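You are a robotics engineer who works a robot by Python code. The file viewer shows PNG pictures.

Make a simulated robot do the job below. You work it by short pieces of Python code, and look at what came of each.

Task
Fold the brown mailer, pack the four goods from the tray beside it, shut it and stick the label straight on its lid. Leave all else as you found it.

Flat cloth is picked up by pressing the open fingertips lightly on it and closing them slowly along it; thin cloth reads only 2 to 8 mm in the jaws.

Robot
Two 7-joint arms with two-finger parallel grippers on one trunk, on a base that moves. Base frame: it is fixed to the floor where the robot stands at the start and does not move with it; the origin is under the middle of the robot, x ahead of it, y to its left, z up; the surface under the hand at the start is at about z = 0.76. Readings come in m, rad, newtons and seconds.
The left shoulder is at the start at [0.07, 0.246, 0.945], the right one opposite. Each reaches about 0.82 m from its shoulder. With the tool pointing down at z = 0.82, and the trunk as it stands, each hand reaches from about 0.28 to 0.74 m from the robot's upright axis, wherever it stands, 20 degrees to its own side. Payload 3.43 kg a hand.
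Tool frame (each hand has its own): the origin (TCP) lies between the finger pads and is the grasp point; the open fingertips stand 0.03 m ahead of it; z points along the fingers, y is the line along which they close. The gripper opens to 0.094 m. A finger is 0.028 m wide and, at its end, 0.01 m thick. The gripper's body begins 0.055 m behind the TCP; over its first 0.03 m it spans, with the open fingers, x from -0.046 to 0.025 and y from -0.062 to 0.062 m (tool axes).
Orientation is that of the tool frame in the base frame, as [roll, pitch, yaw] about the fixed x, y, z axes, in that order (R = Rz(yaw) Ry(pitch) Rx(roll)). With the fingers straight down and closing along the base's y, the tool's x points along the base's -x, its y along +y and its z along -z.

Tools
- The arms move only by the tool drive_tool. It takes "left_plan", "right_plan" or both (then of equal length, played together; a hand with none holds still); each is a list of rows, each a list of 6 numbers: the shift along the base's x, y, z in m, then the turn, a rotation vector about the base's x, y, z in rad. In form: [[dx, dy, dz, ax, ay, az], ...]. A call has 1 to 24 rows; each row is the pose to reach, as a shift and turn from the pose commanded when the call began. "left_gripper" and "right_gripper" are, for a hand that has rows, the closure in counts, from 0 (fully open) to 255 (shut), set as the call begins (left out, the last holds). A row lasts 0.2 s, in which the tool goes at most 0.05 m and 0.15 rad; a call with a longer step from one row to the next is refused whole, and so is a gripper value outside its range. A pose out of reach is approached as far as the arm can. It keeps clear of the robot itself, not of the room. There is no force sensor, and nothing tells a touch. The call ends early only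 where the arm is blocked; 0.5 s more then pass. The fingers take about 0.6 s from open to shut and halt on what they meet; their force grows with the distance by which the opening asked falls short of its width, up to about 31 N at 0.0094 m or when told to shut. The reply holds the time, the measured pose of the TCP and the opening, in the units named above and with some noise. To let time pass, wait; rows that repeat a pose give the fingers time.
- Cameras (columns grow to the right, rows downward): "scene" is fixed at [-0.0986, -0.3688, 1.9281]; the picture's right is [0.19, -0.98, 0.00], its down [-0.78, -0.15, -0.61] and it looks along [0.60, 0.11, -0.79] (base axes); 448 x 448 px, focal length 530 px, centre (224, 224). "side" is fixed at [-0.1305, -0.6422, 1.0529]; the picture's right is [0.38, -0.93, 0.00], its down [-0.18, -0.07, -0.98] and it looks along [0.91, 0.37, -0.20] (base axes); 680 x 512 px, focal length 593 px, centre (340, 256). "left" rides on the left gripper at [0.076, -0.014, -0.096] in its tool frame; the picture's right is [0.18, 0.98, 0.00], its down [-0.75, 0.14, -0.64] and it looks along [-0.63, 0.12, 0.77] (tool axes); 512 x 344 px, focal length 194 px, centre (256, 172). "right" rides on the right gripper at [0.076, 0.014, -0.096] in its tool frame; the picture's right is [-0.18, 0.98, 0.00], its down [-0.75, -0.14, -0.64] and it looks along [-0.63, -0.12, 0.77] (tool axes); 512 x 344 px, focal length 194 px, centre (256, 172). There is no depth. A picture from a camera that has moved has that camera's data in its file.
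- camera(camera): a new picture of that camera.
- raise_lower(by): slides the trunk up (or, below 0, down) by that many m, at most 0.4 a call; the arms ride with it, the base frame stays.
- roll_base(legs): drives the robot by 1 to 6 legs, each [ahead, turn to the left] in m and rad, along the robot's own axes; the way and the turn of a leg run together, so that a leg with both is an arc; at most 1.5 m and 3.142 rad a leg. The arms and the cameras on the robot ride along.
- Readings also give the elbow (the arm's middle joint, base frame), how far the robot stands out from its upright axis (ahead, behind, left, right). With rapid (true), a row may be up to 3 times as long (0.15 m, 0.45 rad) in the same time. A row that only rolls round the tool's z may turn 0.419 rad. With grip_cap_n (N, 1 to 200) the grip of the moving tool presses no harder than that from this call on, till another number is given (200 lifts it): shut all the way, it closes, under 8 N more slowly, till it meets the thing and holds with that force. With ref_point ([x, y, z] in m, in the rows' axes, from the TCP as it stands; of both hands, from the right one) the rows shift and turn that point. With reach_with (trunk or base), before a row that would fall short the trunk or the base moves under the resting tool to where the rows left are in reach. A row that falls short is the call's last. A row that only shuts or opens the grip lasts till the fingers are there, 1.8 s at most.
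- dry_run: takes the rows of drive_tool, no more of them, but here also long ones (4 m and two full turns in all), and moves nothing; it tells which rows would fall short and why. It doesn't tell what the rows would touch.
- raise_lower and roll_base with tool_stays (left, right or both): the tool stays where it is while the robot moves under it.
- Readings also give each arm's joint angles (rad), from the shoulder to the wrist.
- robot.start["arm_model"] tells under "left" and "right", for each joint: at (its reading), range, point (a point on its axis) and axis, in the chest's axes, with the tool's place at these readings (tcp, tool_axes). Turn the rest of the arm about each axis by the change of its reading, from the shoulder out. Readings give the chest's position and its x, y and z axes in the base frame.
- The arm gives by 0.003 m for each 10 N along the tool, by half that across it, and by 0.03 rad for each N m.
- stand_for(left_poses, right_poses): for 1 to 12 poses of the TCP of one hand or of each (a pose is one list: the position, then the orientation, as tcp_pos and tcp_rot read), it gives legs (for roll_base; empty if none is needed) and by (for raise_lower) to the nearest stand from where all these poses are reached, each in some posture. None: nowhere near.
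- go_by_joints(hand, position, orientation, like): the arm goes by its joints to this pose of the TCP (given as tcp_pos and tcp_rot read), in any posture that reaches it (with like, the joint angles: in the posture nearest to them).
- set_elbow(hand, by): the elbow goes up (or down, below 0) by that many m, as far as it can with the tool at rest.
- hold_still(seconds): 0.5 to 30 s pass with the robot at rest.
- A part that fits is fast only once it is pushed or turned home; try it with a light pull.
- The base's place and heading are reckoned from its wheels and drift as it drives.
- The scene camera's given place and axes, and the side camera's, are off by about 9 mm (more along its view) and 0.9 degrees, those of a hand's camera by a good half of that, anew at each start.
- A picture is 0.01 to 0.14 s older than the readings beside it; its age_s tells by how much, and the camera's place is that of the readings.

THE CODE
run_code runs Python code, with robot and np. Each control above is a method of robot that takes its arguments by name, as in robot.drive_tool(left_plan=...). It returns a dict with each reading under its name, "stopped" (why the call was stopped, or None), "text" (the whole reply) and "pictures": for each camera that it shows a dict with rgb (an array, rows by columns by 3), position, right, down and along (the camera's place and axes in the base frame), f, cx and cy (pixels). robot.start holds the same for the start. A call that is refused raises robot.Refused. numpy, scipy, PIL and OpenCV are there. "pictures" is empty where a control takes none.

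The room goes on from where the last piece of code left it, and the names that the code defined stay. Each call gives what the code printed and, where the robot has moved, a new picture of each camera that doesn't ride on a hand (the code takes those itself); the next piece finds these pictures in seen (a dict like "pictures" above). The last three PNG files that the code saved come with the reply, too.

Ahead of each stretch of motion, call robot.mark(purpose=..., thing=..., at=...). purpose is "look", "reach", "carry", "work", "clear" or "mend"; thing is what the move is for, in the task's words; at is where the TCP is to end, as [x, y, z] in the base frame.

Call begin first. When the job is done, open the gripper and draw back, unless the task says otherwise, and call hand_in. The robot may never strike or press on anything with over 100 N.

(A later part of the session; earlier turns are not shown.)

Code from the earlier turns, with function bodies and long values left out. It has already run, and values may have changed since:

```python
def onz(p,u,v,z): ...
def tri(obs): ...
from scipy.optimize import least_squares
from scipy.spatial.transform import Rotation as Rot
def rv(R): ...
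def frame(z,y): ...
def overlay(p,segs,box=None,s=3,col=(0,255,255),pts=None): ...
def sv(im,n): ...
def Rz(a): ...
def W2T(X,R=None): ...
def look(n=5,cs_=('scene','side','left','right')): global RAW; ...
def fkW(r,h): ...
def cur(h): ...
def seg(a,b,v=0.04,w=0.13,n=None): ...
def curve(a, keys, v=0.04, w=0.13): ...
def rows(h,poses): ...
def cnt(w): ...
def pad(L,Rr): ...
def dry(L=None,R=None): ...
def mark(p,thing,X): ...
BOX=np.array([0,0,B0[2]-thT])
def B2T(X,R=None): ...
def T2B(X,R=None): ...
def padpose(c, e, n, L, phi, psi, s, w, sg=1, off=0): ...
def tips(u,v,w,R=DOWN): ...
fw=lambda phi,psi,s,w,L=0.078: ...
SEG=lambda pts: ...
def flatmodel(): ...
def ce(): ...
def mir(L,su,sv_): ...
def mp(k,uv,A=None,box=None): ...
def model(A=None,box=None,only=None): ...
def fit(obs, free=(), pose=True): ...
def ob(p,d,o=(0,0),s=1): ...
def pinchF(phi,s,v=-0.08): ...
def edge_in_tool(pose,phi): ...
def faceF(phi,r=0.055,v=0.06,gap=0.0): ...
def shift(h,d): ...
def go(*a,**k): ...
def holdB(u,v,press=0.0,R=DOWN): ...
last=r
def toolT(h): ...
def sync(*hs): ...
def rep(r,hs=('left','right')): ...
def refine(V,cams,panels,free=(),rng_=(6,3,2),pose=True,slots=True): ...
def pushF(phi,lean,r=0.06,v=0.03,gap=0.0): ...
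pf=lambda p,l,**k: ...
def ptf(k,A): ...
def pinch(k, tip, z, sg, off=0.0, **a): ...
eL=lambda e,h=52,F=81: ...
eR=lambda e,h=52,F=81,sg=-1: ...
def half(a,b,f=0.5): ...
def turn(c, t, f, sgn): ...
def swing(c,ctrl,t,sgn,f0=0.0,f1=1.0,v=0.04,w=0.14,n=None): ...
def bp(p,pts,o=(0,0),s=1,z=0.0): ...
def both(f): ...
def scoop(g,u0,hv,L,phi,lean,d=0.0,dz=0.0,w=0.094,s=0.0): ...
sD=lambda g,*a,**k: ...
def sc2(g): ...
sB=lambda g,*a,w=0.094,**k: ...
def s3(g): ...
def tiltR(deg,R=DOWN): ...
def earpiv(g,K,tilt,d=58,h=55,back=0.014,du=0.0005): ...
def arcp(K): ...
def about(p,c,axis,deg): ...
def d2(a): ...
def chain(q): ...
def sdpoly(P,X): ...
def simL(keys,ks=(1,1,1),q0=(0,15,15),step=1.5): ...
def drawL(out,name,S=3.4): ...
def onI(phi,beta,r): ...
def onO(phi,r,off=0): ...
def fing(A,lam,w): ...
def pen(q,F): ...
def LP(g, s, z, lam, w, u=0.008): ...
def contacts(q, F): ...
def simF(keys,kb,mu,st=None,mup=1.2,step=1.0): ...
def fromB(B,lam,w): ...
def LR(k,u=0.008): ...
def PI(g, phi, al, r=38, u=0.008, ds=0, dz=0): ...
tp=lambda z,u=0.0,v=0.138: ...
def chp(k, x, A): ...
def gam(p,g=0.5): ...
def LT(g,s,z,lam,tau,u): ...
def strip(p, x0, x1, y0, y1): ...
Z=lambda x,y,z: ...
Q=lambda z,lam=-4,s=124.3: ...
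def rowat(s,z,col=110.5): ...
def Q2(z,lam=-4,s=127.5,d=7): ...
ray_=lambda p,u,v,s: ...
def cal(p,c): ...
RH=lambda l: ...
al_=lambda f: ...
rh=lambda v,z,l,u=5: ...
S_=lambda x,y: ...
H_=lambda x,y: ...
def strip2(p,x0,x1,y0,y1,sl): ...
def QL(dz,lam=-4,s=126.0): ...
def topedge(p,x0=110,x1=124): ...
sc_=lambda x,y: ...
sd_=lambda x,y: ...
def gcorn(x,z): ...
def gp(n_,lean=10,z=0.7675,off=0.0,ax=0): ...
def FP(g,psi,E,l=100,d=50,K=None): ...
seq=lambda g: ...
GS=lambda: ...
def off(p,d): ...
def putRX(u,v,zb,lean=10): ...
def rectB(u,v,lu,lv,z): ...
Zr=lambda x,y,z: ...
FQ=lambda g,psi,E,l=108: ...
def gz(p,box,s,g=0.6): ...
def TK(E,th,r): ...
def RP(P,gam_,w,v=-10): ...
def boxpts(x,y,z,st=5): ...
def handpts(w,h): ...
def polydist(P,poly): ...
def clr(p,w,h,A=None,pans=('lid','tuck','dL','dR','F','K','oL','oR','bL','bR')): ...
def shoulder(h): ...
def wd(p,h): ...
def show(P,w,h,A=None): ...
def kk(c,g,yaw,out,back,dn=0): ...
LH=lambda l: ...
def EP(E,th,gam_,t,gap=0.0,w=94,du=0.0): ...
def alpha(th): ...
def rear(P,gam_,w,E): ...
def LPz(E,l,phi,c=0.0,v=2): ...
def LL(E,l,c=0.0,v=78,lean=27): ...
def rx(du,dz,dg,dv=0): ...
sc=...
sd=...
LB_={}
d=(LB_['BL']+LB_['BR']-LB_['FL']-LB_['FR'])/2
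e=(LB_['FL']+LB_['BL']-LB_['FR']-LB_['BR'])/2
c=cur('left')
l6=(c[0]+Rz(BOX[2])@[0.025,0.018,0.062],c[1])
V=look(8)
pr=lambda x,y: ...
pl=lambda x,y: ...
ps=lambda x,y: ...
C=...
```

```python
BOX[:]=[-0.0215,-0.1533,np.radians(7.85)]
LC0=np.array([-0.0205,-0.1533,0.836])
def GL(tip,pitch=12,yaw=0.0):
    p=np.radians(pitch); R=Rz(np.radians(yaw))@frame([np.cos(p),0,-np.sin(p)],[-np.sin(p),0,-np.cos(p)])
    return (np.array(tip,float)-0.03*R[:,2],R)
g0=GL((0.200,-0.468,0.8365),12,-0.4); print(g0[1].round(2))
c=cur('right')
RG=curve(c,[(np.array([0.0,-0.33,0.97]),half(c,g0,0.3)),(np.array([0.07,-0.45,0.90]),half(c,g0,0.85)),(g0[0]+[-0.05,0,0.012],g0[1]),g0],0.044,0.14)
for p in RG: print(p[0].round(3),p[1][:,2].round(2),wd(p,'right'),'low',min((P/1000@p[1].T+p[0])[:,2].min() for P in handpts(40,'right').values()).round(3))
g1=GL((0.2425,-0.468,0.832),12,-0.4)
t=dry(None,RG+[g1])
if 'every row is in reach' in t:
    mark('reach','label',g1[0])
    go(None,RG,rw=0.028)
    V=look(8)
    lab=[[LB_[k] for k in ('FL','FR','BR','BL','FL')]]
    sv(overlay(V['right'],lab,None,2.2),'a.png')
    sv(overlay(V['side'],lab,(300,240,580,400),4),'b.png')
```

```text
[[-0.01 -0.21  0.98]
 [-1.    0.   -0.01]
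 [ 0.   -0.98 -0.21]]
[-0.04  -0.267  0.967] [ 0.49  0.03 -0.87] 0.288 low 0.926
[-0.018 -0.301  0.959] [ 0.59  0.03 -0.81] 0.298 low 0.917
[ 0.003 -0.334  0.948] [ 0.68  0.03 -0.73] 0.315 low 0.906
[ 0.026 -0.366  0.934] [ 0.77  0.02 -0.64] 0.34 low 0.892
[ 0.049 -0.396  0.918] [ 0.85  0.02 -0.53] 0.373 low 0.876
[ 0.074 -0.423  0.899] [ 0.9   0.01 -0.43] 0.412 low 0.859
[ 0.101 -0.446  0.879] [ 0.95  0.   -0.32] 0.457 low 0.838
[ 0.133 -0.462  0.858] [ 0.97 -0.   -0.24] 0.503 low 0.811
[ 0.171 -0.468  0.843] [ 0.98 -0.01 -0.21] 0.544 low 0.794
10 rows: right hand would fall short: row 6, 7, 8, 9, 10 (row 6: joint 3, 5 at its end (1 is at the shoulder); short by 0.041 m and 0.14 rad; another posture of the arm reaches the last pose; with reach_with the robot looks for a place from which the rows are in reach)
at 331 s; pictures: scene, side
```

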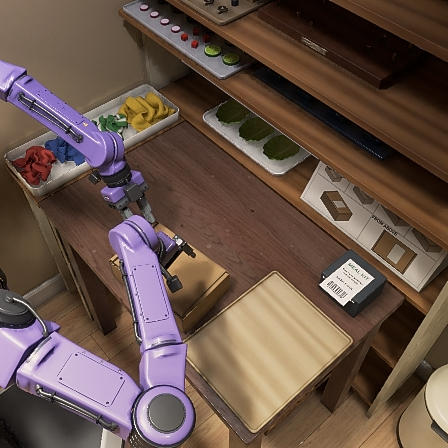

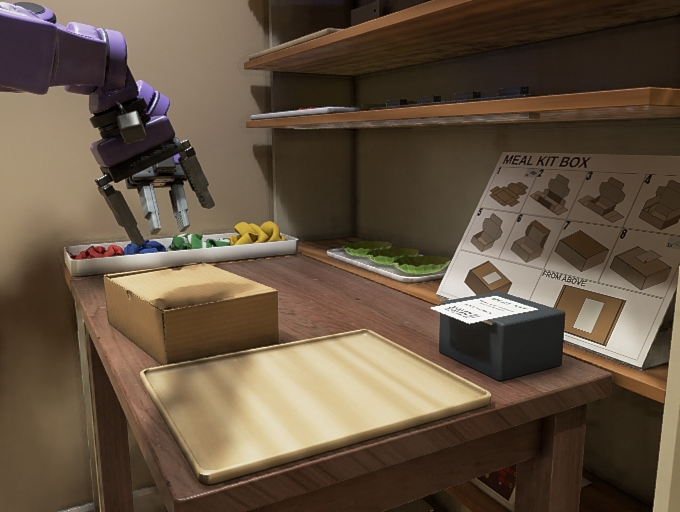

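```python
def FK(h,q,full=False):
    m=robot.start['arm_model'][h]; R=np.eye(3); t=np.zeros(3); pts=[]
    for i in range(7):
        ax=np.array(m['axis'][i],float); ax/=np.linalg.norm(ax); p=np.array(m['point'][i]); pts.append(R@p+t)
        Q=Rot.from_rotvec(ax*(q[i]-m['at'][i])).as_matrix(); t=R@(p-Q@p)+t; R=R@Q
    Rc=np.array(last['chest axes']).T; pc=np.array(last['chest position'])
    X,Rt=W2T(pc+Rc@(R@np.array(m['tcp'])+t),Rc@R@np.array(m['tool_axes']).T)
    return (X,Rt,[W2T(pc+Rc@p) for p in pts]) if full else (X,Rt)
q0=np.array(last['right_joint angles']); X,R=FK('right',q0); Xa,Ra=toolT('right'); print((X-Xa).round(4),rv(R@Ra.T).round(3))
RNG=np.array(robot.start['arm_model']['right']['range'])
def IK(p,qi,w=0.002,h='right'):
    def res(q):
        X,R=FK(h,q); return np.r_[(X-p[0])*5,rv(R@p[1].T),w*(q-qi)]
    s=least_squares(res,np.clip(qi,RNG[:,0]+0.051,RNG[:,1]-0.051),bounds=(RNG[:,0]+0.05,RNG[:,1]-0.05))
    return s.x,np.abs(s.fun[:6]).max()
pl0=GL((-0.058,-0.1585,0.857),12,7.85)
flip=lambda p:(p[0],p[1]@np.diag([-1,-1,1]))
rng=np.random.default_rng(0)
for nm,pa,pb in [('cam right',g1,pl0),('cam left',flip(g1),flip(pl0))]:
    S=[]
    for i in range(40):
        q,e=IK(pa,rng.uniform(RNG[:,0],RNG[:,1]))
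        if e<2e-3 and all(np.abs(q-s).max()>0.5 for s in S): S.append(q)
    for q in sorted(S,key=lambda q:np.abs(q-q0).sum())[:9]:
        qq=q.copy(); em=0
        for p in seg(pa,pb,0.06): qq,e=IK(p,qq); em=max(em,e)
        print(nm,q.round(2),'d',np.abs(q-q0).sum().round(1),'elb',FK('right',q,True)[2][3].round(2),'->',qq.round(2),round(em,3),FK('right',qq,True)[2][3].round(2))
```

```text
[0.0012 0.0036 0.0012] [-0.    -0.002  0.001]
cam right [ 0.47  0.76  2.52  0.99 -1.98  0.18 -1.86] d 6.7 elb [-0.28 -0.45  1.01] -> [ 1.59  0.28  0.36  2.2  -1.12  2.35 -2.95] 0.0 [-0.13 -0.32  1.17]
cam right [ 0.85  0.92  1.71  0.99 -1.46  0.48 -1.99] d 6.7 elb [-0.25 -0.47  1.07] -> [ 1.59  0.28  0.36  2.2  -1.12  2.35 -2.95] 0.0 [-0.13 -0.32  1.17]
cam right [ 0.47  0.76  2.52  0.99  1.25 -0.18  1.38] d 8.3 elb [-0.28 -0.45  1.01] -> [-0.13  0.88  2.19  2.2   2.37 -1.17  0.41] 0.0 [-0.41 -0.48  0.99]
cam right [ 0.83  0.92  1.76  0.99  1.9  -0.46  1.38] d 8.4 elb [-0.25 -0.47  1.07] -> [ 0.4   0.99  1.63  2.2   2.61 -1.49  0.69] 0.0 [-0.33 -0.49  1.03]
cam right [ 1.34  0.81  0.75  0.99 -1.14  0.79 -1.84] d 8.8 elb [-0.2  -0.45  1.13] -> [ 1.59  0.28  0.36  2.2  -1.12  2.35 -2.95] 0.0 [-0.13 -0.32  1.17]
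cam right [ 1.14  0.9   1.17  0.99  2.19 -0.65  1.55] d 9.6 elb [-0.22 -0.47  1.1 ] -> [ 0.83  0.96  1.19  2.2   2.81 -1.71  0.92] 0.0 [-0.27 -0.48  1.06]
cam right [ 1.49  0.59  0.23  0.99 -0.91  0.97 -1.68] d 9.9 elb [-0.16 -0.41  1.15] -> [ 1.59  0.28  0.36  2.2  -1.12  2.35 -2.95] 0.0 [-0.13 -0.32  1.17]
cam right [ 1.26 -0.03 -0.94  0.99 -2.66 -1.14  2.74] d 10.6 elb [-0.14 -0.27  1.09] -> [ 1.74 -0.35  0.12  2.2  -1.98 -2.32  2.5 ] 0.0 [-0.15 -0.15  1.21]
cam right [ 1.48  0.63  0.32  0.99  2.68 -0.94  1.93] d 11.6 elb [-0.17 -0.42  1.15] -> [ 0.84  0.95  1.18  2.2   2.81 -1.71  0.92] 0.0 [-0.27 -0.48  1.06]
cam left [ 0.47  0.76  2.52  0.99 -1.98  0.18  1.29] d 6.0 elb [-0.28 -0.45  1.01] -> [-0.07  0.91  2.13  2.2  -1.41  1.22 -0.22] 0.0 [-0.4  -0.48  1.  ]
cam left [ 1.11  0.91  1.25  0.99 -1.31  0.62  1.2 ] d 6.9 elb [-0.23 -0.47  1.1 ] -> [ 0.85  0.95  1.17  2.2  -1.37  1.72 -0.12] 0.0 [-0.27 -0.48  1.06]
cam left [ 0.95 -0.14 -1.53  0.99 -2.32 -1.02 -0.1 ] d 8.2 elb [-0.18 -0.25  1.03] -> [ 1.74 -0.35  0.12  2.2  -1.98 -2.32 -0.64] 0.0 [-0.15 -0.15  1.21]
cam left [ 1.35  0.8   0.72  0.99 -1.13  0.8   1.31] d 8.2 elb [-0.2  -0.45  1.13] -> [ 1.22  0.79  0.78  2.2  -1.33  1.96 -0.06] 0.0 [-0.2  -0.45  1.1 ]
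cam left [ 0.67  0.88  2.05  0.99  1.72 -0.36 -1.82] d 8.6 elb [-0.26 -0.47  1.05] -> [ 0.17  0.97  1.88  2.2   2.51 -1.36 -2.56] 0.0 [-0.36 -0.49  1.01]
cam left [ 0.47  0.1  -2.52  0.99 -1.8  -0.59  0.24] d 9.0 elb [-0.26 -0.31  0.95] -> [-0.33 -0.35 -2.52  1.93 -1.27 -1.49  0.42] 0.56 [-0.49 -0.19  0.93]
cam left [ 1.14  0.9   1.18  0.99  2.18 -0.65 -1.6 ] d 9.7 elb [-0.22 -0.47  1.1 ] -> [ 0.82  0.96  1.2   2.2   2.8  -1.7  -2.23] 0.0 [-0.27 -0.48  1.06]
cam left [ 1.51  0.51  0.09  0.99 -0.84  1.02  1.53] d 10.0 elb [-0.15 -0.4   1.15] -> [ 1.67  0.04  0.25  2.2  -0.95  2.4   0.38] 0.0 [-0.12 -0.26  1.2 ]
cam left [ 1.5   0.54  0.14  0.99  2.81 -1.   -1.1 ] d 11.2 elb [-0.16 -0.4   1.15] -> [ 0.84  0.95  1.18  2.2   2.81 -1.71 -2.22] 0.0 [-0.27 -0.48  1.06]
at 331 s; pictures: none, as the robot has not moved
```

```python
GF=lambda tip,pitch=12,yaw=0.0:flip(GL(tip,pitch,yaw))
g0=GF((0.198,-0.468,0.837),12,-0.4); g1=GF((0.2425,-0.468,0.832),12,-0.4)
gm=GF((0.160,-0.468,0.852),14,-0.4)
qm,e=IK(gm,np.array([0.8,1.1,1.9,1.3,-1.5,0.3,1.2])); print(qm.round(2),e)
c=cur('right'); dX=c[0]-FK('right',q0)[0]
dense=[FK('right',q0+(qm-q0)*s) for s in np.linspace(0,1,201)]
dense=[(p[0]+dX*(1-s),p[1]) for p,s in zip(dense,np.linspace(0,1,201))]
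def resample(D,v=0.044,w=0.14):
    cst=np.r_[0,np.cumsum([max(np.linalg.norm(b[0]-a[0])/v,np.linalg.norm(rv(b[1]@a[1].T))/w) for a,b in zip(D[:-1],D[1:])])]
    N=int(np.ceil(cst[-1])); return [D[int(np.argmin(np.abs(cst-k*cst[-1]/N)))] for k in range(1,N+1)]
RG=resample(dense)+[g0]
for p in RG: print(p[0].round(3),p[1][:,2].round(2),p[1][:,0].round(2),wd(p,'right'),'low',min((P/1000@p[1].T+p[0])[:,2].min() for P in handpts(60,'right').values()).round(3))
t=dry(None,RG+[g1])
```

```text
[ 0.69  1.24  1.81  1.48 -1.18  0.57  0.79] 7.949045764425096e-06
[-0.061 -0.225  0.958] [ 0.35  0.1  -0.93] [ 0.01 -0.99 -0.1 ] 0.294 low 0.915
[-0.059 -0.217  0.947] [ 0.31  0.17 -0.94] [-0.09 -0.97 -0.21] 0.305 low 0.905
[-0.057 -0.211  0.939] [ 0.28  0.23 -0.93] [-0.18 -0.94 -0.29] 0.315 low 0.898
[-0.053 -0.205  0.932] [ 0.25  0.3  -0.92] [-0.27 -0.89 -0.36] 0.325 low 0.893
[-0.048 -0.201  0.925] [ 0.24  0.36 -0.9 ] [-0.36 -0.83 -0.43] 0.335 low 0.889
[-0.042 -0.197  0.92 ] [ 0.24  0.42 -0.88] [-0.45 -0.75 -0.48] 0.344 low 0.886
[-0.034 -0.194  0.915] [ 0.24  0.48 -0.85] [-0.55 -0.65 -0.52] 0.355 low 0.878
[-0.025 -0.193  0.911] [ 0.26  0.52 -0.81] [-0.63 -0.55 -0.55] 0.365 low 0.871
[-0.016 -0.193  0.907] [ 0.28  0.56 -0.78] [-0.7  -0.43 -0.57] 0.374 low 0.865
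[-0.005 -0.196  0.904] [ 0.31  0.6  -0.74] [-0.76 -0.31 -0.57] 0.383 low 0.859
[ 0.007 -0.2    0.901] [ 0.35  0.62 -0.7 ] [-0.8  -0.19 -0.56] 0.392 low 0.854
[ 0.019 -0.206  0.898] [ 0.39  0.63 -0.66] [-0.83 -0.06 -0.55] 0.401 low 0.85
[ 0.034 -0.216  0.894] [ 0.45  0.64 -0.62] [-0.85  0.09 -0.52] 0.411 low 0.845
[ 0.047 -0.227  0.891] [ 0.51  0.63 -0.58] [-0.84  0.22 -0.49] 0.42 low 0.841
[ 0.06  -0.24   0.888] [ 0.56  0.62 -0.55] [-0.82  0.34 -0.46] 0.428 low 0.837
[ 0.072 -0.255  0.885] [ 0.62  0.59 -0.51] [-0.78  0.46 -0.42] 0.437 low 0.833
[ 0.086 -0.275  0.881] [ 0.69  0.55 -0.47] [-0.72  0.59 -0.36] 0.446 low 0.829
[ 0.097 -0.295  0.877] [ 0.74  0.5  -0.44] [-0.65  0.69 -0.32] 0.454 low 0.826
[ 0.108 -0.32   0.873] [ 0.8   0.44 -0.4 ] [-0.56  0.79 -0.26] 0.463 low 0.823
[ 0.117 -0.345  0.87 ] [ 0.85  0.37 -0.37] [-0.47  0.86 -0.21] 0.471 low 0.82
[ 0.124 -0.374  0.867] [ 0.9   0.28 -0.34] [-0.35  0.92 -0.16] 0.479 low 0.817
[ 0.129 -0.402  0.864] [ 0.93  0.2  -0.31] [-0.24  0.96 -0.11] 0.486 low 0.815
[ 0.131 -0.434  0.861] [ 0.96  0.1  -0.28] [-0.12  0.99 -0.05] 0.495 low 0.812
[ 0.131 -0.468  0.859] [ 0.97 -0.01 -0.24] [0.01 1.   0.  ] 0.502 low 0.811
[ 0.169 -0.468  0.843] [ 0.98 -0.01 -0.21] [0.01 1.   0.  ] 0.542 low 0.794
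26 rows: every row is in reach
at 331 s; pictures: scene, side
```

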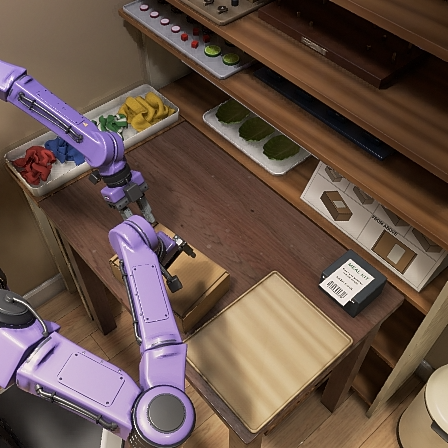

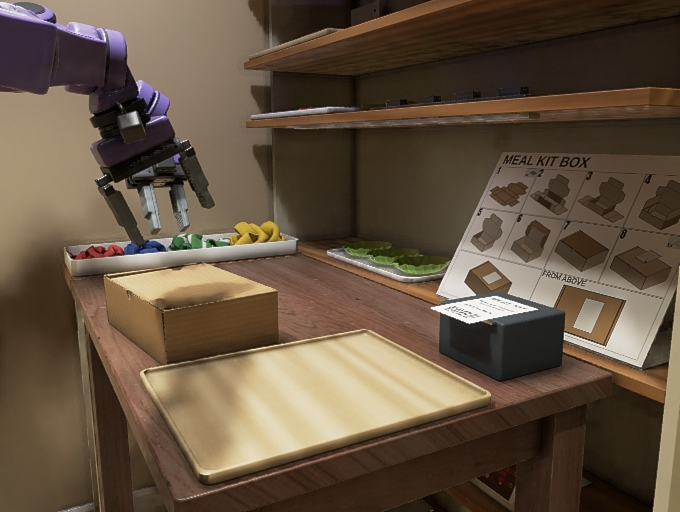

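```python
from scipy.special import comb
s=np.linspace(0,1,201); Pp=np.array([c[0],[0.0,-0.32,0.975],[0.06,-0.44,0.93],[0.10,-0.468,0.865],g0[0]])
Xs=np.array([comb(4,i)*s**i*(1-s)**(4-i) for i in range(5)]).T@Pp
Rs=[p[1] for p in dense]; Rs=Rs+[p[1] for p in seg(dense[-1],g0,n=10)]
RG=resample([(Xs[i],Rs[min(len(Rs)-1,int(round(i*(len(Rs)-1)/192)))]) for i in range(201)],0.044,0.145)
for p in RG[::2]+[RG[-1]]: print(p[0].round(3),p[1][:,2].round(2),p[1][:,0].round(2),wd(p,'right'),'low',min((P/1000@p[1].T+p[0])[:,2].min() for P in handpts(60,'right').values()).round(3))
print(len(RG),max(np.linalg.norm(rv(b[1]@a[1].T)) for a,b in zip([c]+RG[:-1],RG)))
t=dry(None,RG+[g1])
if 'every row is in reach' in t:
    mark('reach','label',g1[0])
    go(None,RG,rw=0.028)
    V=look(8)
    lab=[[LB_[k] for k in ('FL','FR','BR','BL','FL')]]
    sv(overlay(V['right'],lab,None,2.2),'a.png')
    sv(overlay(V['side'],lab,(300,240,580,400),4),'b.png')
```

```text
[-0.052 -0.246  0.97 ] [ 0.34  0.11 -0.93] [-0.   -0.99 -0.11] 0.3 low 0.927
[-0.034 -0.274  0.968] [ 0.28  0.23 -0.93] [-0.18 -0.94 -0.29] 0.334 low 0.927
[-0.016 -0.303  0.964] [ 0.24  0.37 -0.9 ] [-0.37 -0.82 -0.43] 0.371 low 0.928
[ 0.003 -0.332  0.956] [ 0.24  0.48 -0.84] [-0.56 -0.64 -0.53] 0.408 low 0.919
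[ 0.02  -0.359  0.947] [ 0.28  0.57 -0.77] [-0.71 -0.42 -0.57] 0.439 low 0.904
[ 0.037 -0.383  0.935] [ 0.36  0.62 -0.69] [-0.81 -0.15 -0.56] 0.464 low 0.889
[ 0.054 -0.406  0.922] [ 0.47  0.64 -0.61] [-0.85  0.12 -0.52] 0.484 low 0.873
[ 0.07  -0.424  0.909] [ 0.59  0.61 -0.53] [-0.81  0.39 -0.44] 0.495 low 0.858
[ 0.087 -0.44   0.894] [ 0.71  0.53 -0.46] [-0.7   0.63 -0.35] 0.503 low 0.843
[ 0.105 -0.452  0.88 ] [ 0.83  0.4  -0.39] [-0.51  0.82 -0.24] 0.505 low 0.829
[ 0.123 -0.461  0.867] [ 0.91  0.24 -0.33] [-0.3   0.95 -0.13] 0.508 low 0.818
[ 0.141 -0.466  0.855] [ 0.97  0.04 -0.26] [-0.05  1.   -0.02] 0.514 low 0.806
[ 0.169 -0.468  0.843] [ 0.98 -0.01 -0.21] [0.01 1.   0.  ] 0.542 low 0.794
24 0.15163487791787433
25 rows: every row is in reach
Traceback (most recent call last):
  File "code205", line 11, in <module>
    go(None,RG,rw=0.028)
    ~~^^^^^^^^^^^^^^^^^^
  File "code26", line 9, in go
    with contextlib.redirect_stdout(buf): r=_go(*a,**k)
                                            ~~~^^^^^^^^
  File "code14", line 61, in go
    r=robot.drive_tool(**a,**kw); last=r; LOG.append(r)
Refused: row 6 steps farther than a row can; nothing moved
at 331 s; pictures: scene, side
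```

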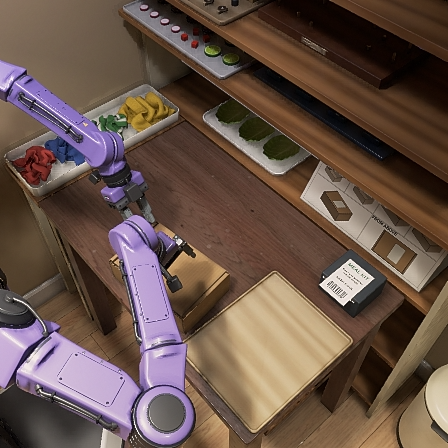

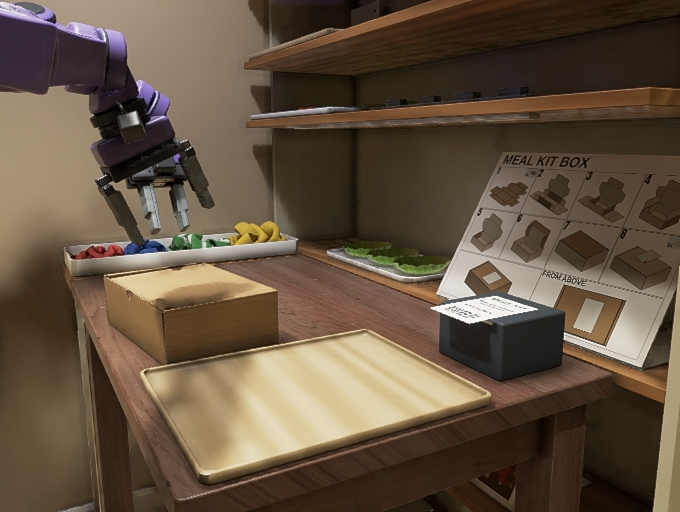

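```python
from scipy.spatial.transform import Slerp
s=np.linspace(0,1,1601); Xs=np.array([comb(4,i)*s**i*(1-s)**(4-i) for i in range(5)]).T@Pp
Rs[0]=c[1]
sl=Slerp(np.linspace(0,1,len(Rs)),Rot.from_matrix(np.array(Rs))); Rm=sl(np.clip(s/0.96,0,1)).as_matrix()
RG=resample(list(zip(Xs,Rm)),0.044,0.1445)
print(len(RG),max(np.linalg.norm(rv(b[1]@a[1].T)) for a,b in zip([c]+RG[:-1],RG)))
mark('reach','label',g1[0])
go(None,RG,rw=0.028)
V=look(8)
lab=[[LB_[k] for k in ('FL','FR','BR','BL','FL')]]
sv(overlay(V['right'],lab,None,2.2),'a.png')
sv(overlay(V['side'],lab,(300,240,580,400),4),'b.png')
```

```text
24 0.14220606555488588
t 336.9 chest z 1.1961
left: B[ 17.9 109.4 170.4] err[-2.2  0.5  0.6] rd[-2.2 -0.6  1. ] deg[ 0.2 -0.1  0.2] w=0.0363 q=[1.83, 0.33, 1.0, 1.68, -0.93, -0.74, -0.26] elb=[-0.17  0.31  1.26]
right: B[ 142.8 -337.7   77.6] err[-2.6 -0.5 -3.7] rd[-2.7 -0.2 -2.4] deg[-0.1  0.1  0.4] w=0.0282 q=[0.33, 0.95, 2.44, 1.25, 1.85, -0.3, -2.15] elb=[-0.32 -0.49  1.03]
at 337 s; pictures: scene, side, a.png, b.png
```

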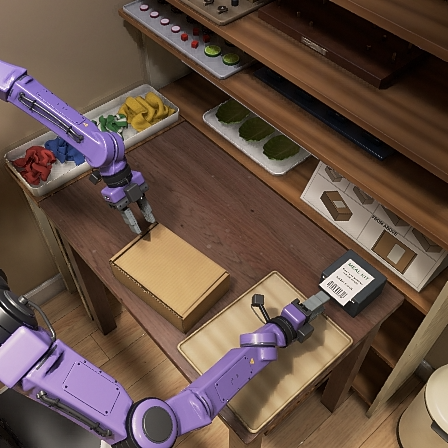

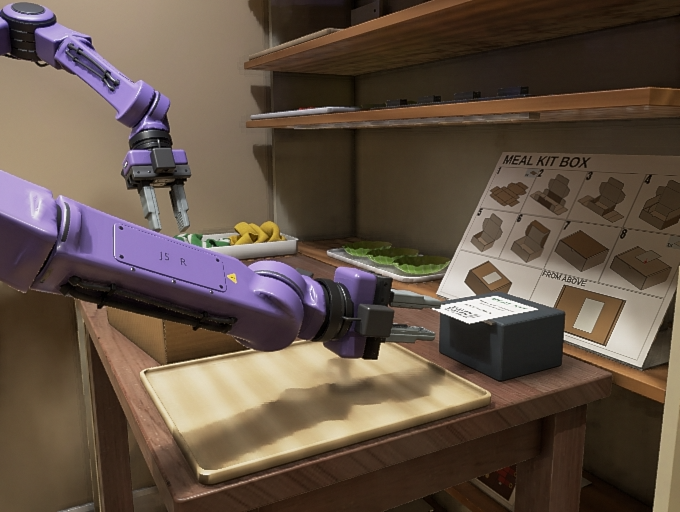

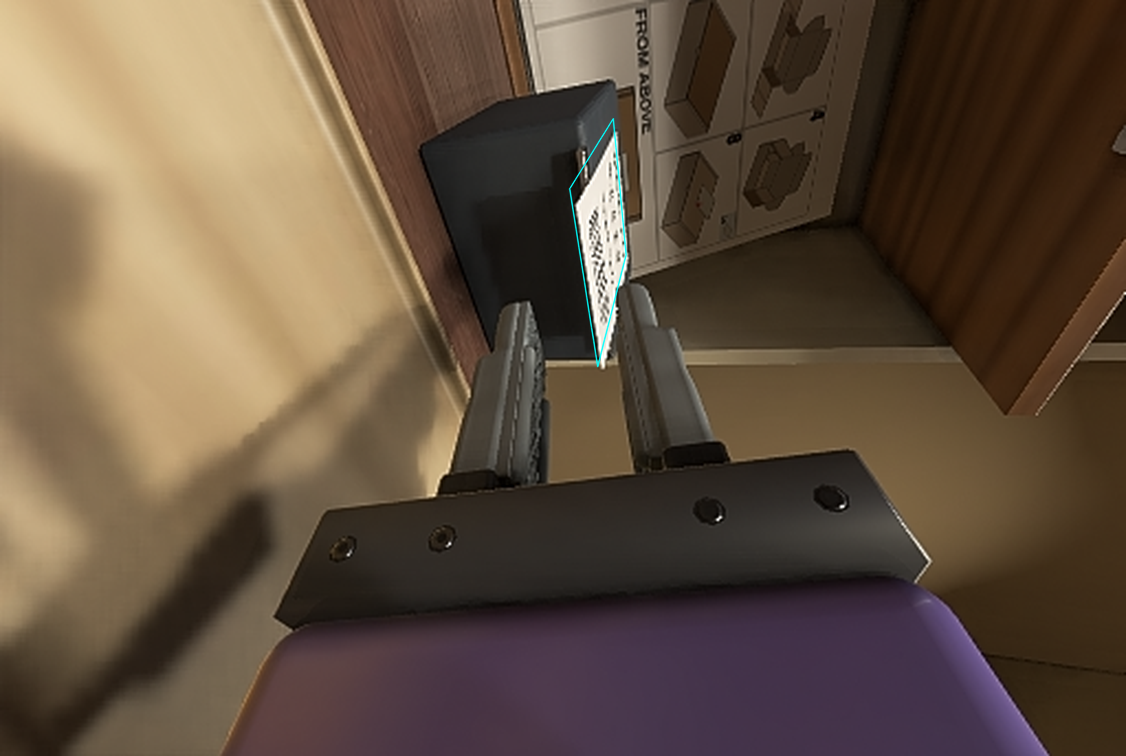

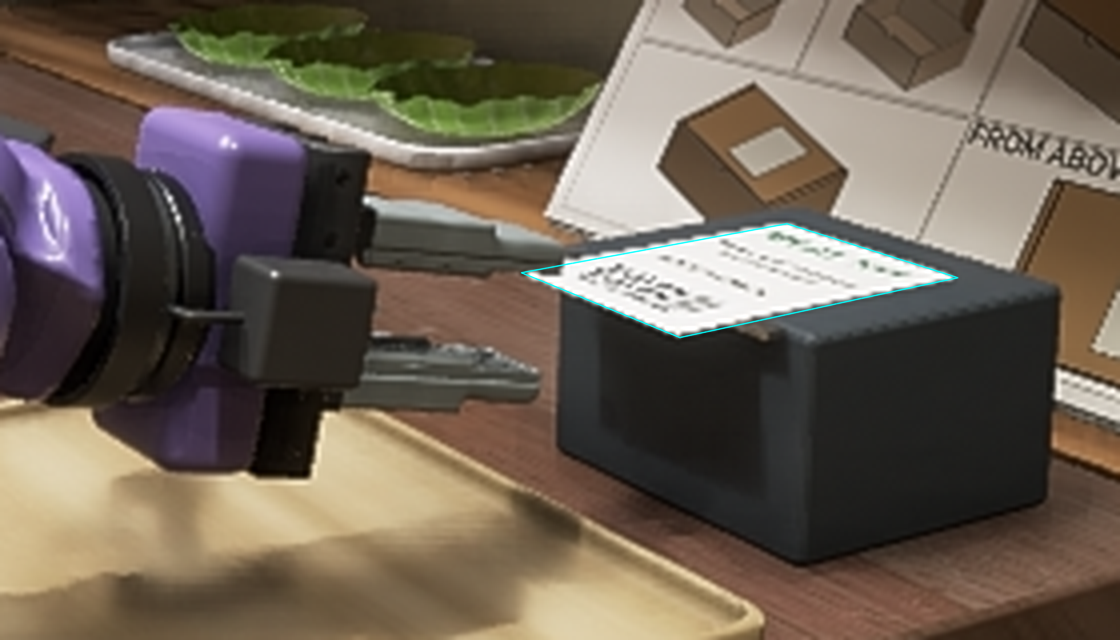

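```python
V=look(12)
sv(gz(V['right'],(215,25,315,185),6,1.0),'a.png')
X,R=toolT('right'); fing=[]
for sg in(1,-1):
    fing.append([X+R@np.array(p)/1000 for p in [(-14,sg*14,4),(-14,sg*14,30),(14,sg*14,30),(14,sg*14,4)]])
    fing.append([X+R@np.array(p)/1000 for p in [(-14,sg*24,4),(-14,sg*24,30),(14,sg*24,30),(14,sg*24,4)]])
sv(overlay(V['side'],fing+lab,(380,280,520,360),8),'b.png')
sv(overlay(V['scene'],fing+lab,(290,260,380,330),12),'c.png')
print(X+0.03*R[:,2])
```

```text
[ 0.19539015 -0.46834658  0.83327813]
at 337 s; pictures: a.png, b.png, c.png
```

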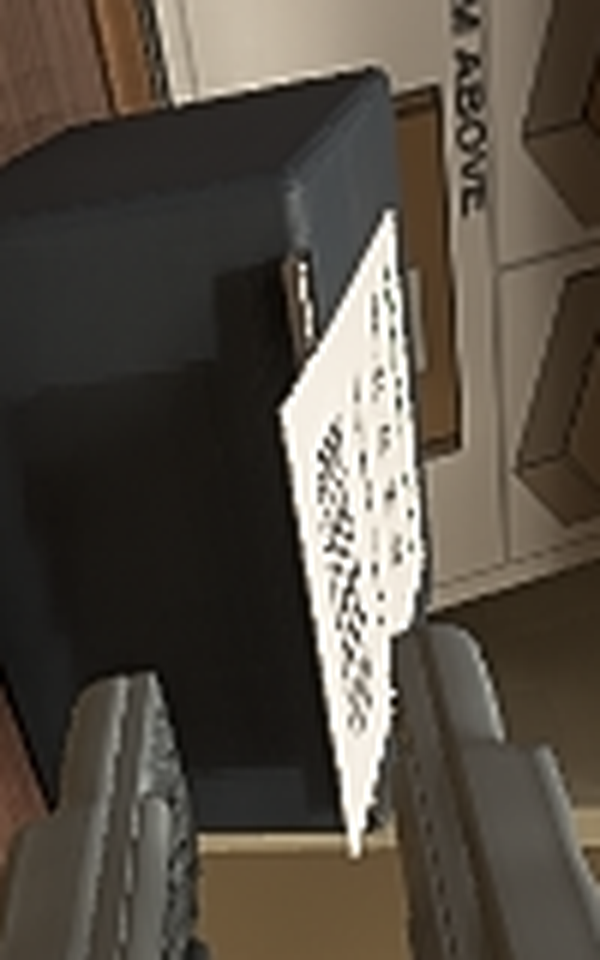

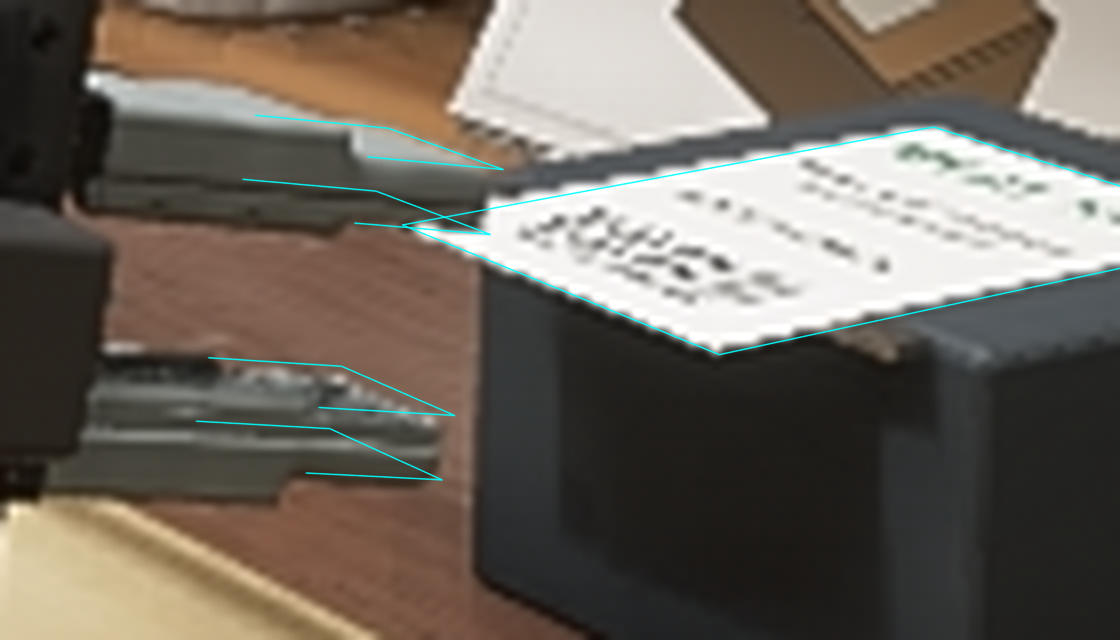

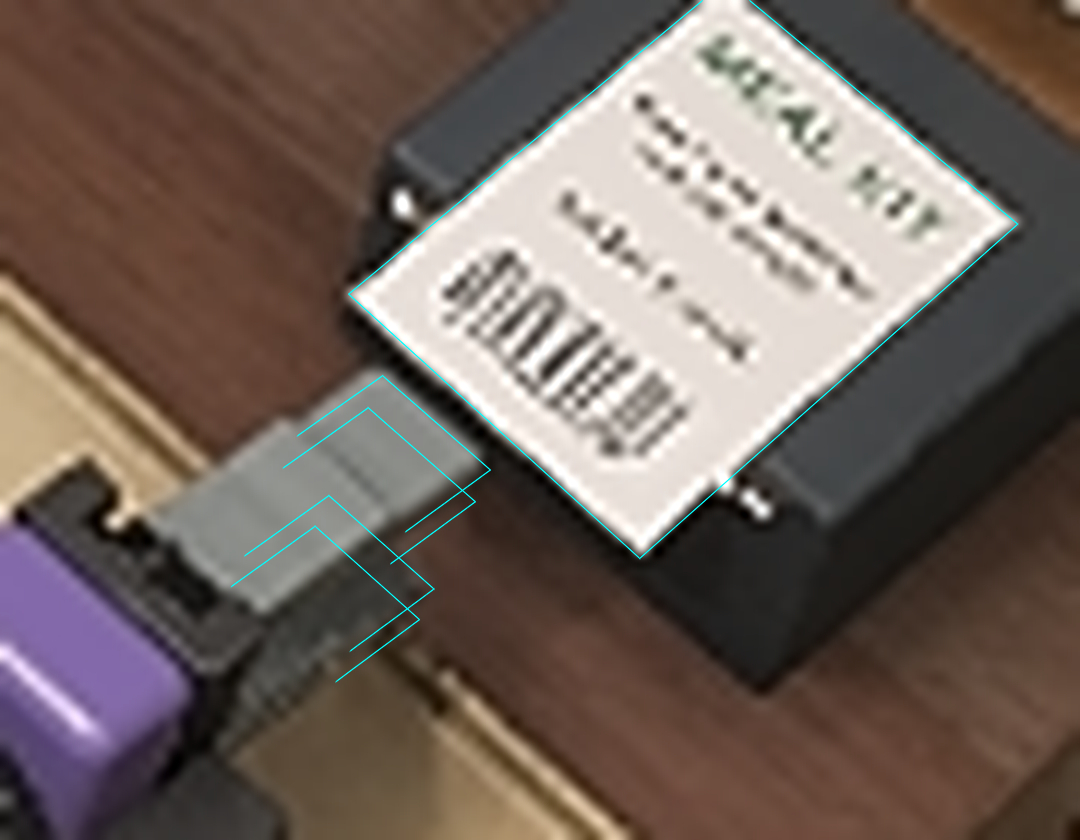

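```python
hp=lambda x,y:(215+x/6,25+y/6)
for k,uv in {'FL':(280,410),'FR':(355,858),'BL':(391,208)}.items():
    a=np.array((305,235))+np.array(sc[k])/11
    print(k,tri([(V['right'],*hp(*uv)),(V['scene'],*a)]))
g1=GF((0.2435+0.0026,-0.468+0.0003,0.8335+0.0037),12,-0.4)
go(None,seg(cur('right'),g1,0.018))
V=look(4,('side','right')); a=gz(V['side'],(400,280,540,360),4,1.0)
mark('reach','label',g1[0])
go(None,[g1],rw=0.0,grip_cap_n=15)
V=look(8)
sv(np.hstack([a,gz(V['side'],(400,280,540,360),4,1.0)]),'b.png')
sv(gz(V['right'],(150,0,400,230),4,1.0),'a.png')
sv(gz(V['scene'],(300,240,395,325),10,1.0),'c.png')
```

```text
FL (array([ 0.21979057, -0.43188277,  0.83485974]), [array([ 1.1, -2.7]), array([0.2, 0.8])])
FR (array([ 0.220529  , -0.50872073,  0.83428719]), [array([ 0. , -0.1]), array([0., 0.])])
BL (array([ 0.33479741, -0.4326288 ,  0.83559571]), [array([ 0.8, -2.4]), array([0.5, 0.9])])
t 338.1 chest z 1.1941
left: B[ 18.  109.4 170.4] err[-2.1  0.5  0.5] rd[-2.1 -0.5  1. ] deg[ 0.2 -0.1  0.2] w=0.0363 q=[1.84, 0.33, 1.01, 1.68, -0.93, -0.75, -0.26] elb=[-0.17  0.31  1.25]
right: B[ 190.  -343.5   78.2] err[-3.1 -0.1 -3.2] rd[-2.8 -0.4 -2.6] deg[-0.1  0.2  0.4] w=0.0282 q=[0.62, 0.87, 2.18, 1.01, 1.67, -0.3, -1.89] elb=[-0.27 -0.47  1.04]
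t 339.4 chest z 1.1941
left: B[ 17.9 109.7 170.4] err[-2.3  0.8  0.6] rd[-2.4 -0.2  1. ] deg[ 0.1 -0.1  0.2] w=0.0363 q=[1.84, 0.33, 1.01, 1.68, -0.93, -0.75, -0.26] elb=[-0.17  0.31  1.25]
right: B[ 191.6 -341.9   81.9] err[-1.8  1.7  0.5] rd[-0.7  0.6  1.5] deg[ 0.1 -0.2  0.2] w=0.0 q=[0.62, 0.87, 2.18, 1.01, 1.68, -0.3, -1.89] elb=[-0.27 -0.47  1.04]
at 339 s; pictures: scene, side, b.png, a.png, c.png
```

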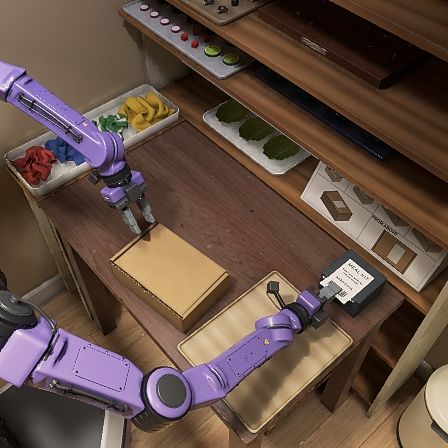

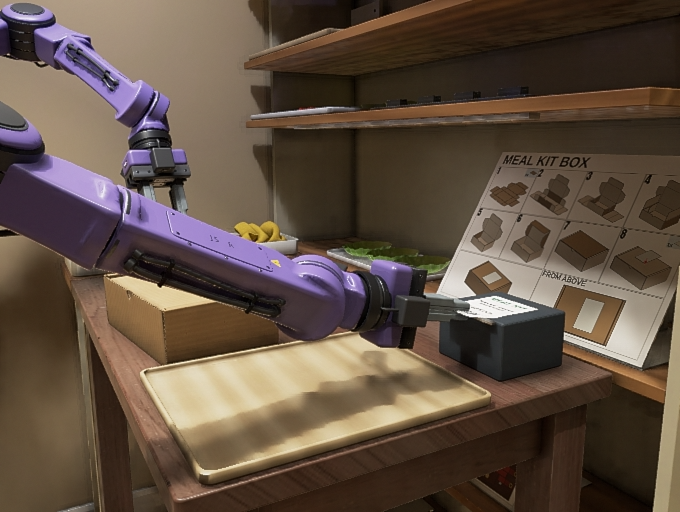

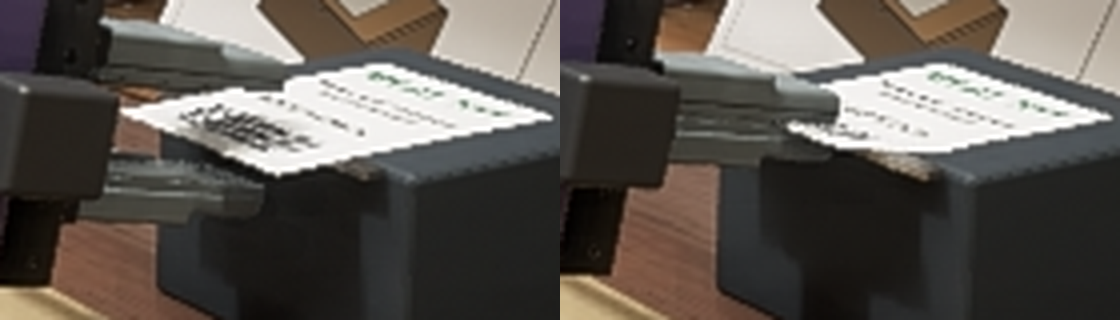

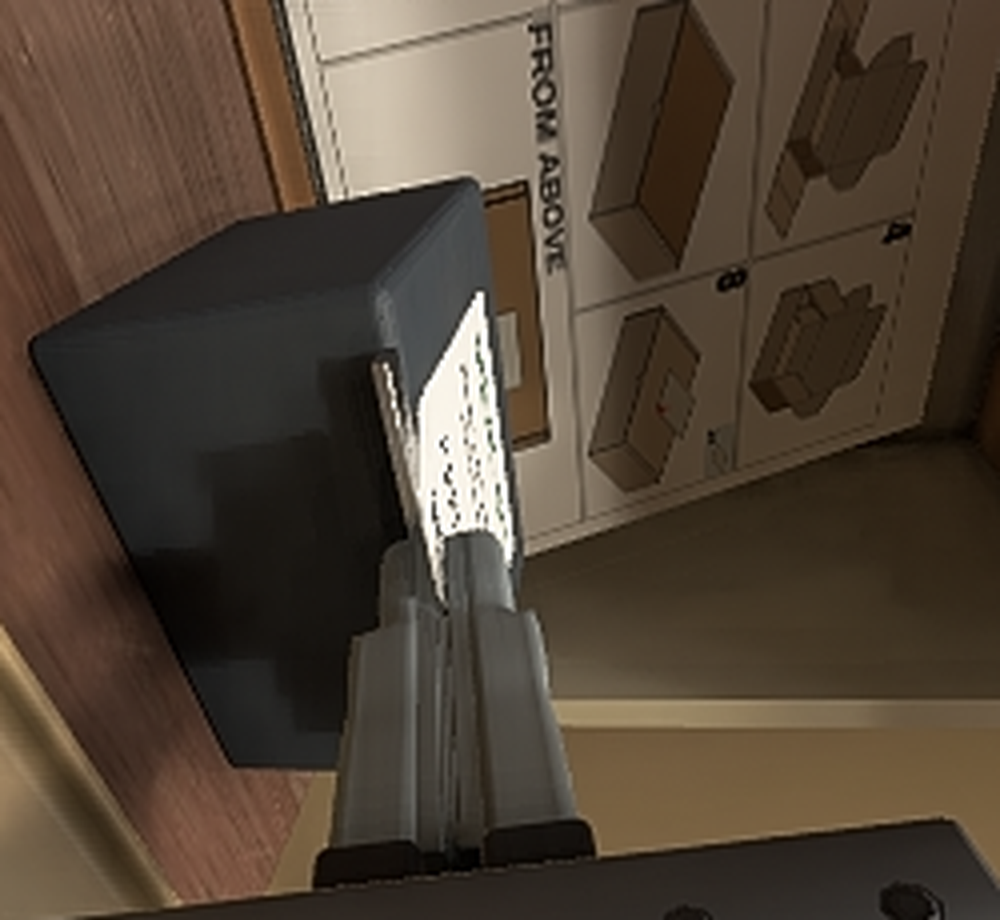

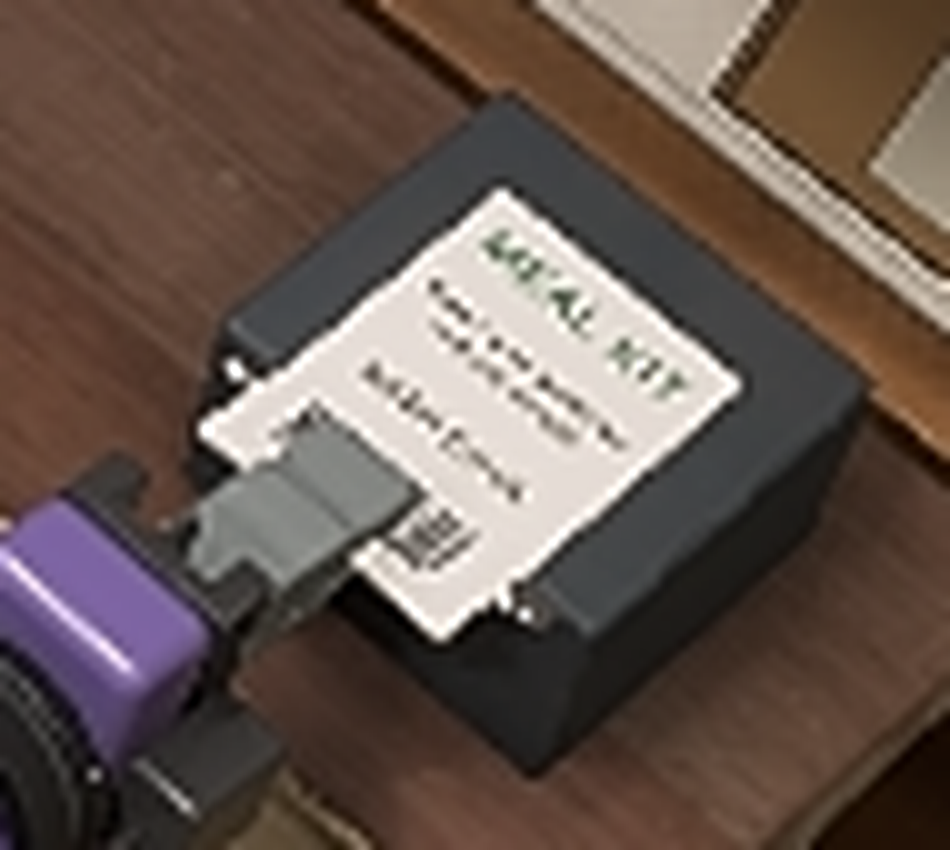

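```python
mark('carry','label',GF((-0.058,-0.1585,0.857),12,7.85)[0])
go(None,[off(g1,d) for d in [(0,0,6),(0,0,13),(0.5,0,21),(1,0,30)]])
V=look(8)
sv(gz(V['side'],(400,260,580,370),6,1.0),'b.png')
sv(gz(V['right'],(130,0,380,230),4,1.0),'a.png')
sv(gz(V['scene'],(300,235,395,325),10,1.0),'c.png')
```

```text
t 340.8 chest z 1.1962
left: B[ 18.  109.3 170.3] err[-2.1  0.5  0.5] rd[-2.1 -0.5  0.8] deg[ 0.2 -0.   0.2] w=0.0363 q=[1.83, 0.33, 1.0, 1.68, -0.93, -0.74, -0.26] elb=[-0.17  0.31  1.25]
right: B[ 193.6 -344.4  108.4] err[-0.4 -0.6 -3.1] rd[-1.7  0.1 -3.1] deg[0.2 0.2 0.4] w=0.0 q=[0.66, 0.94, 2.12, 1.1, 1.94, -0.29, -2.1] elb=[-0.27 -0.48  1.06]
at 341 s; pictures: scene, side, b.png, a.png, c.png
```

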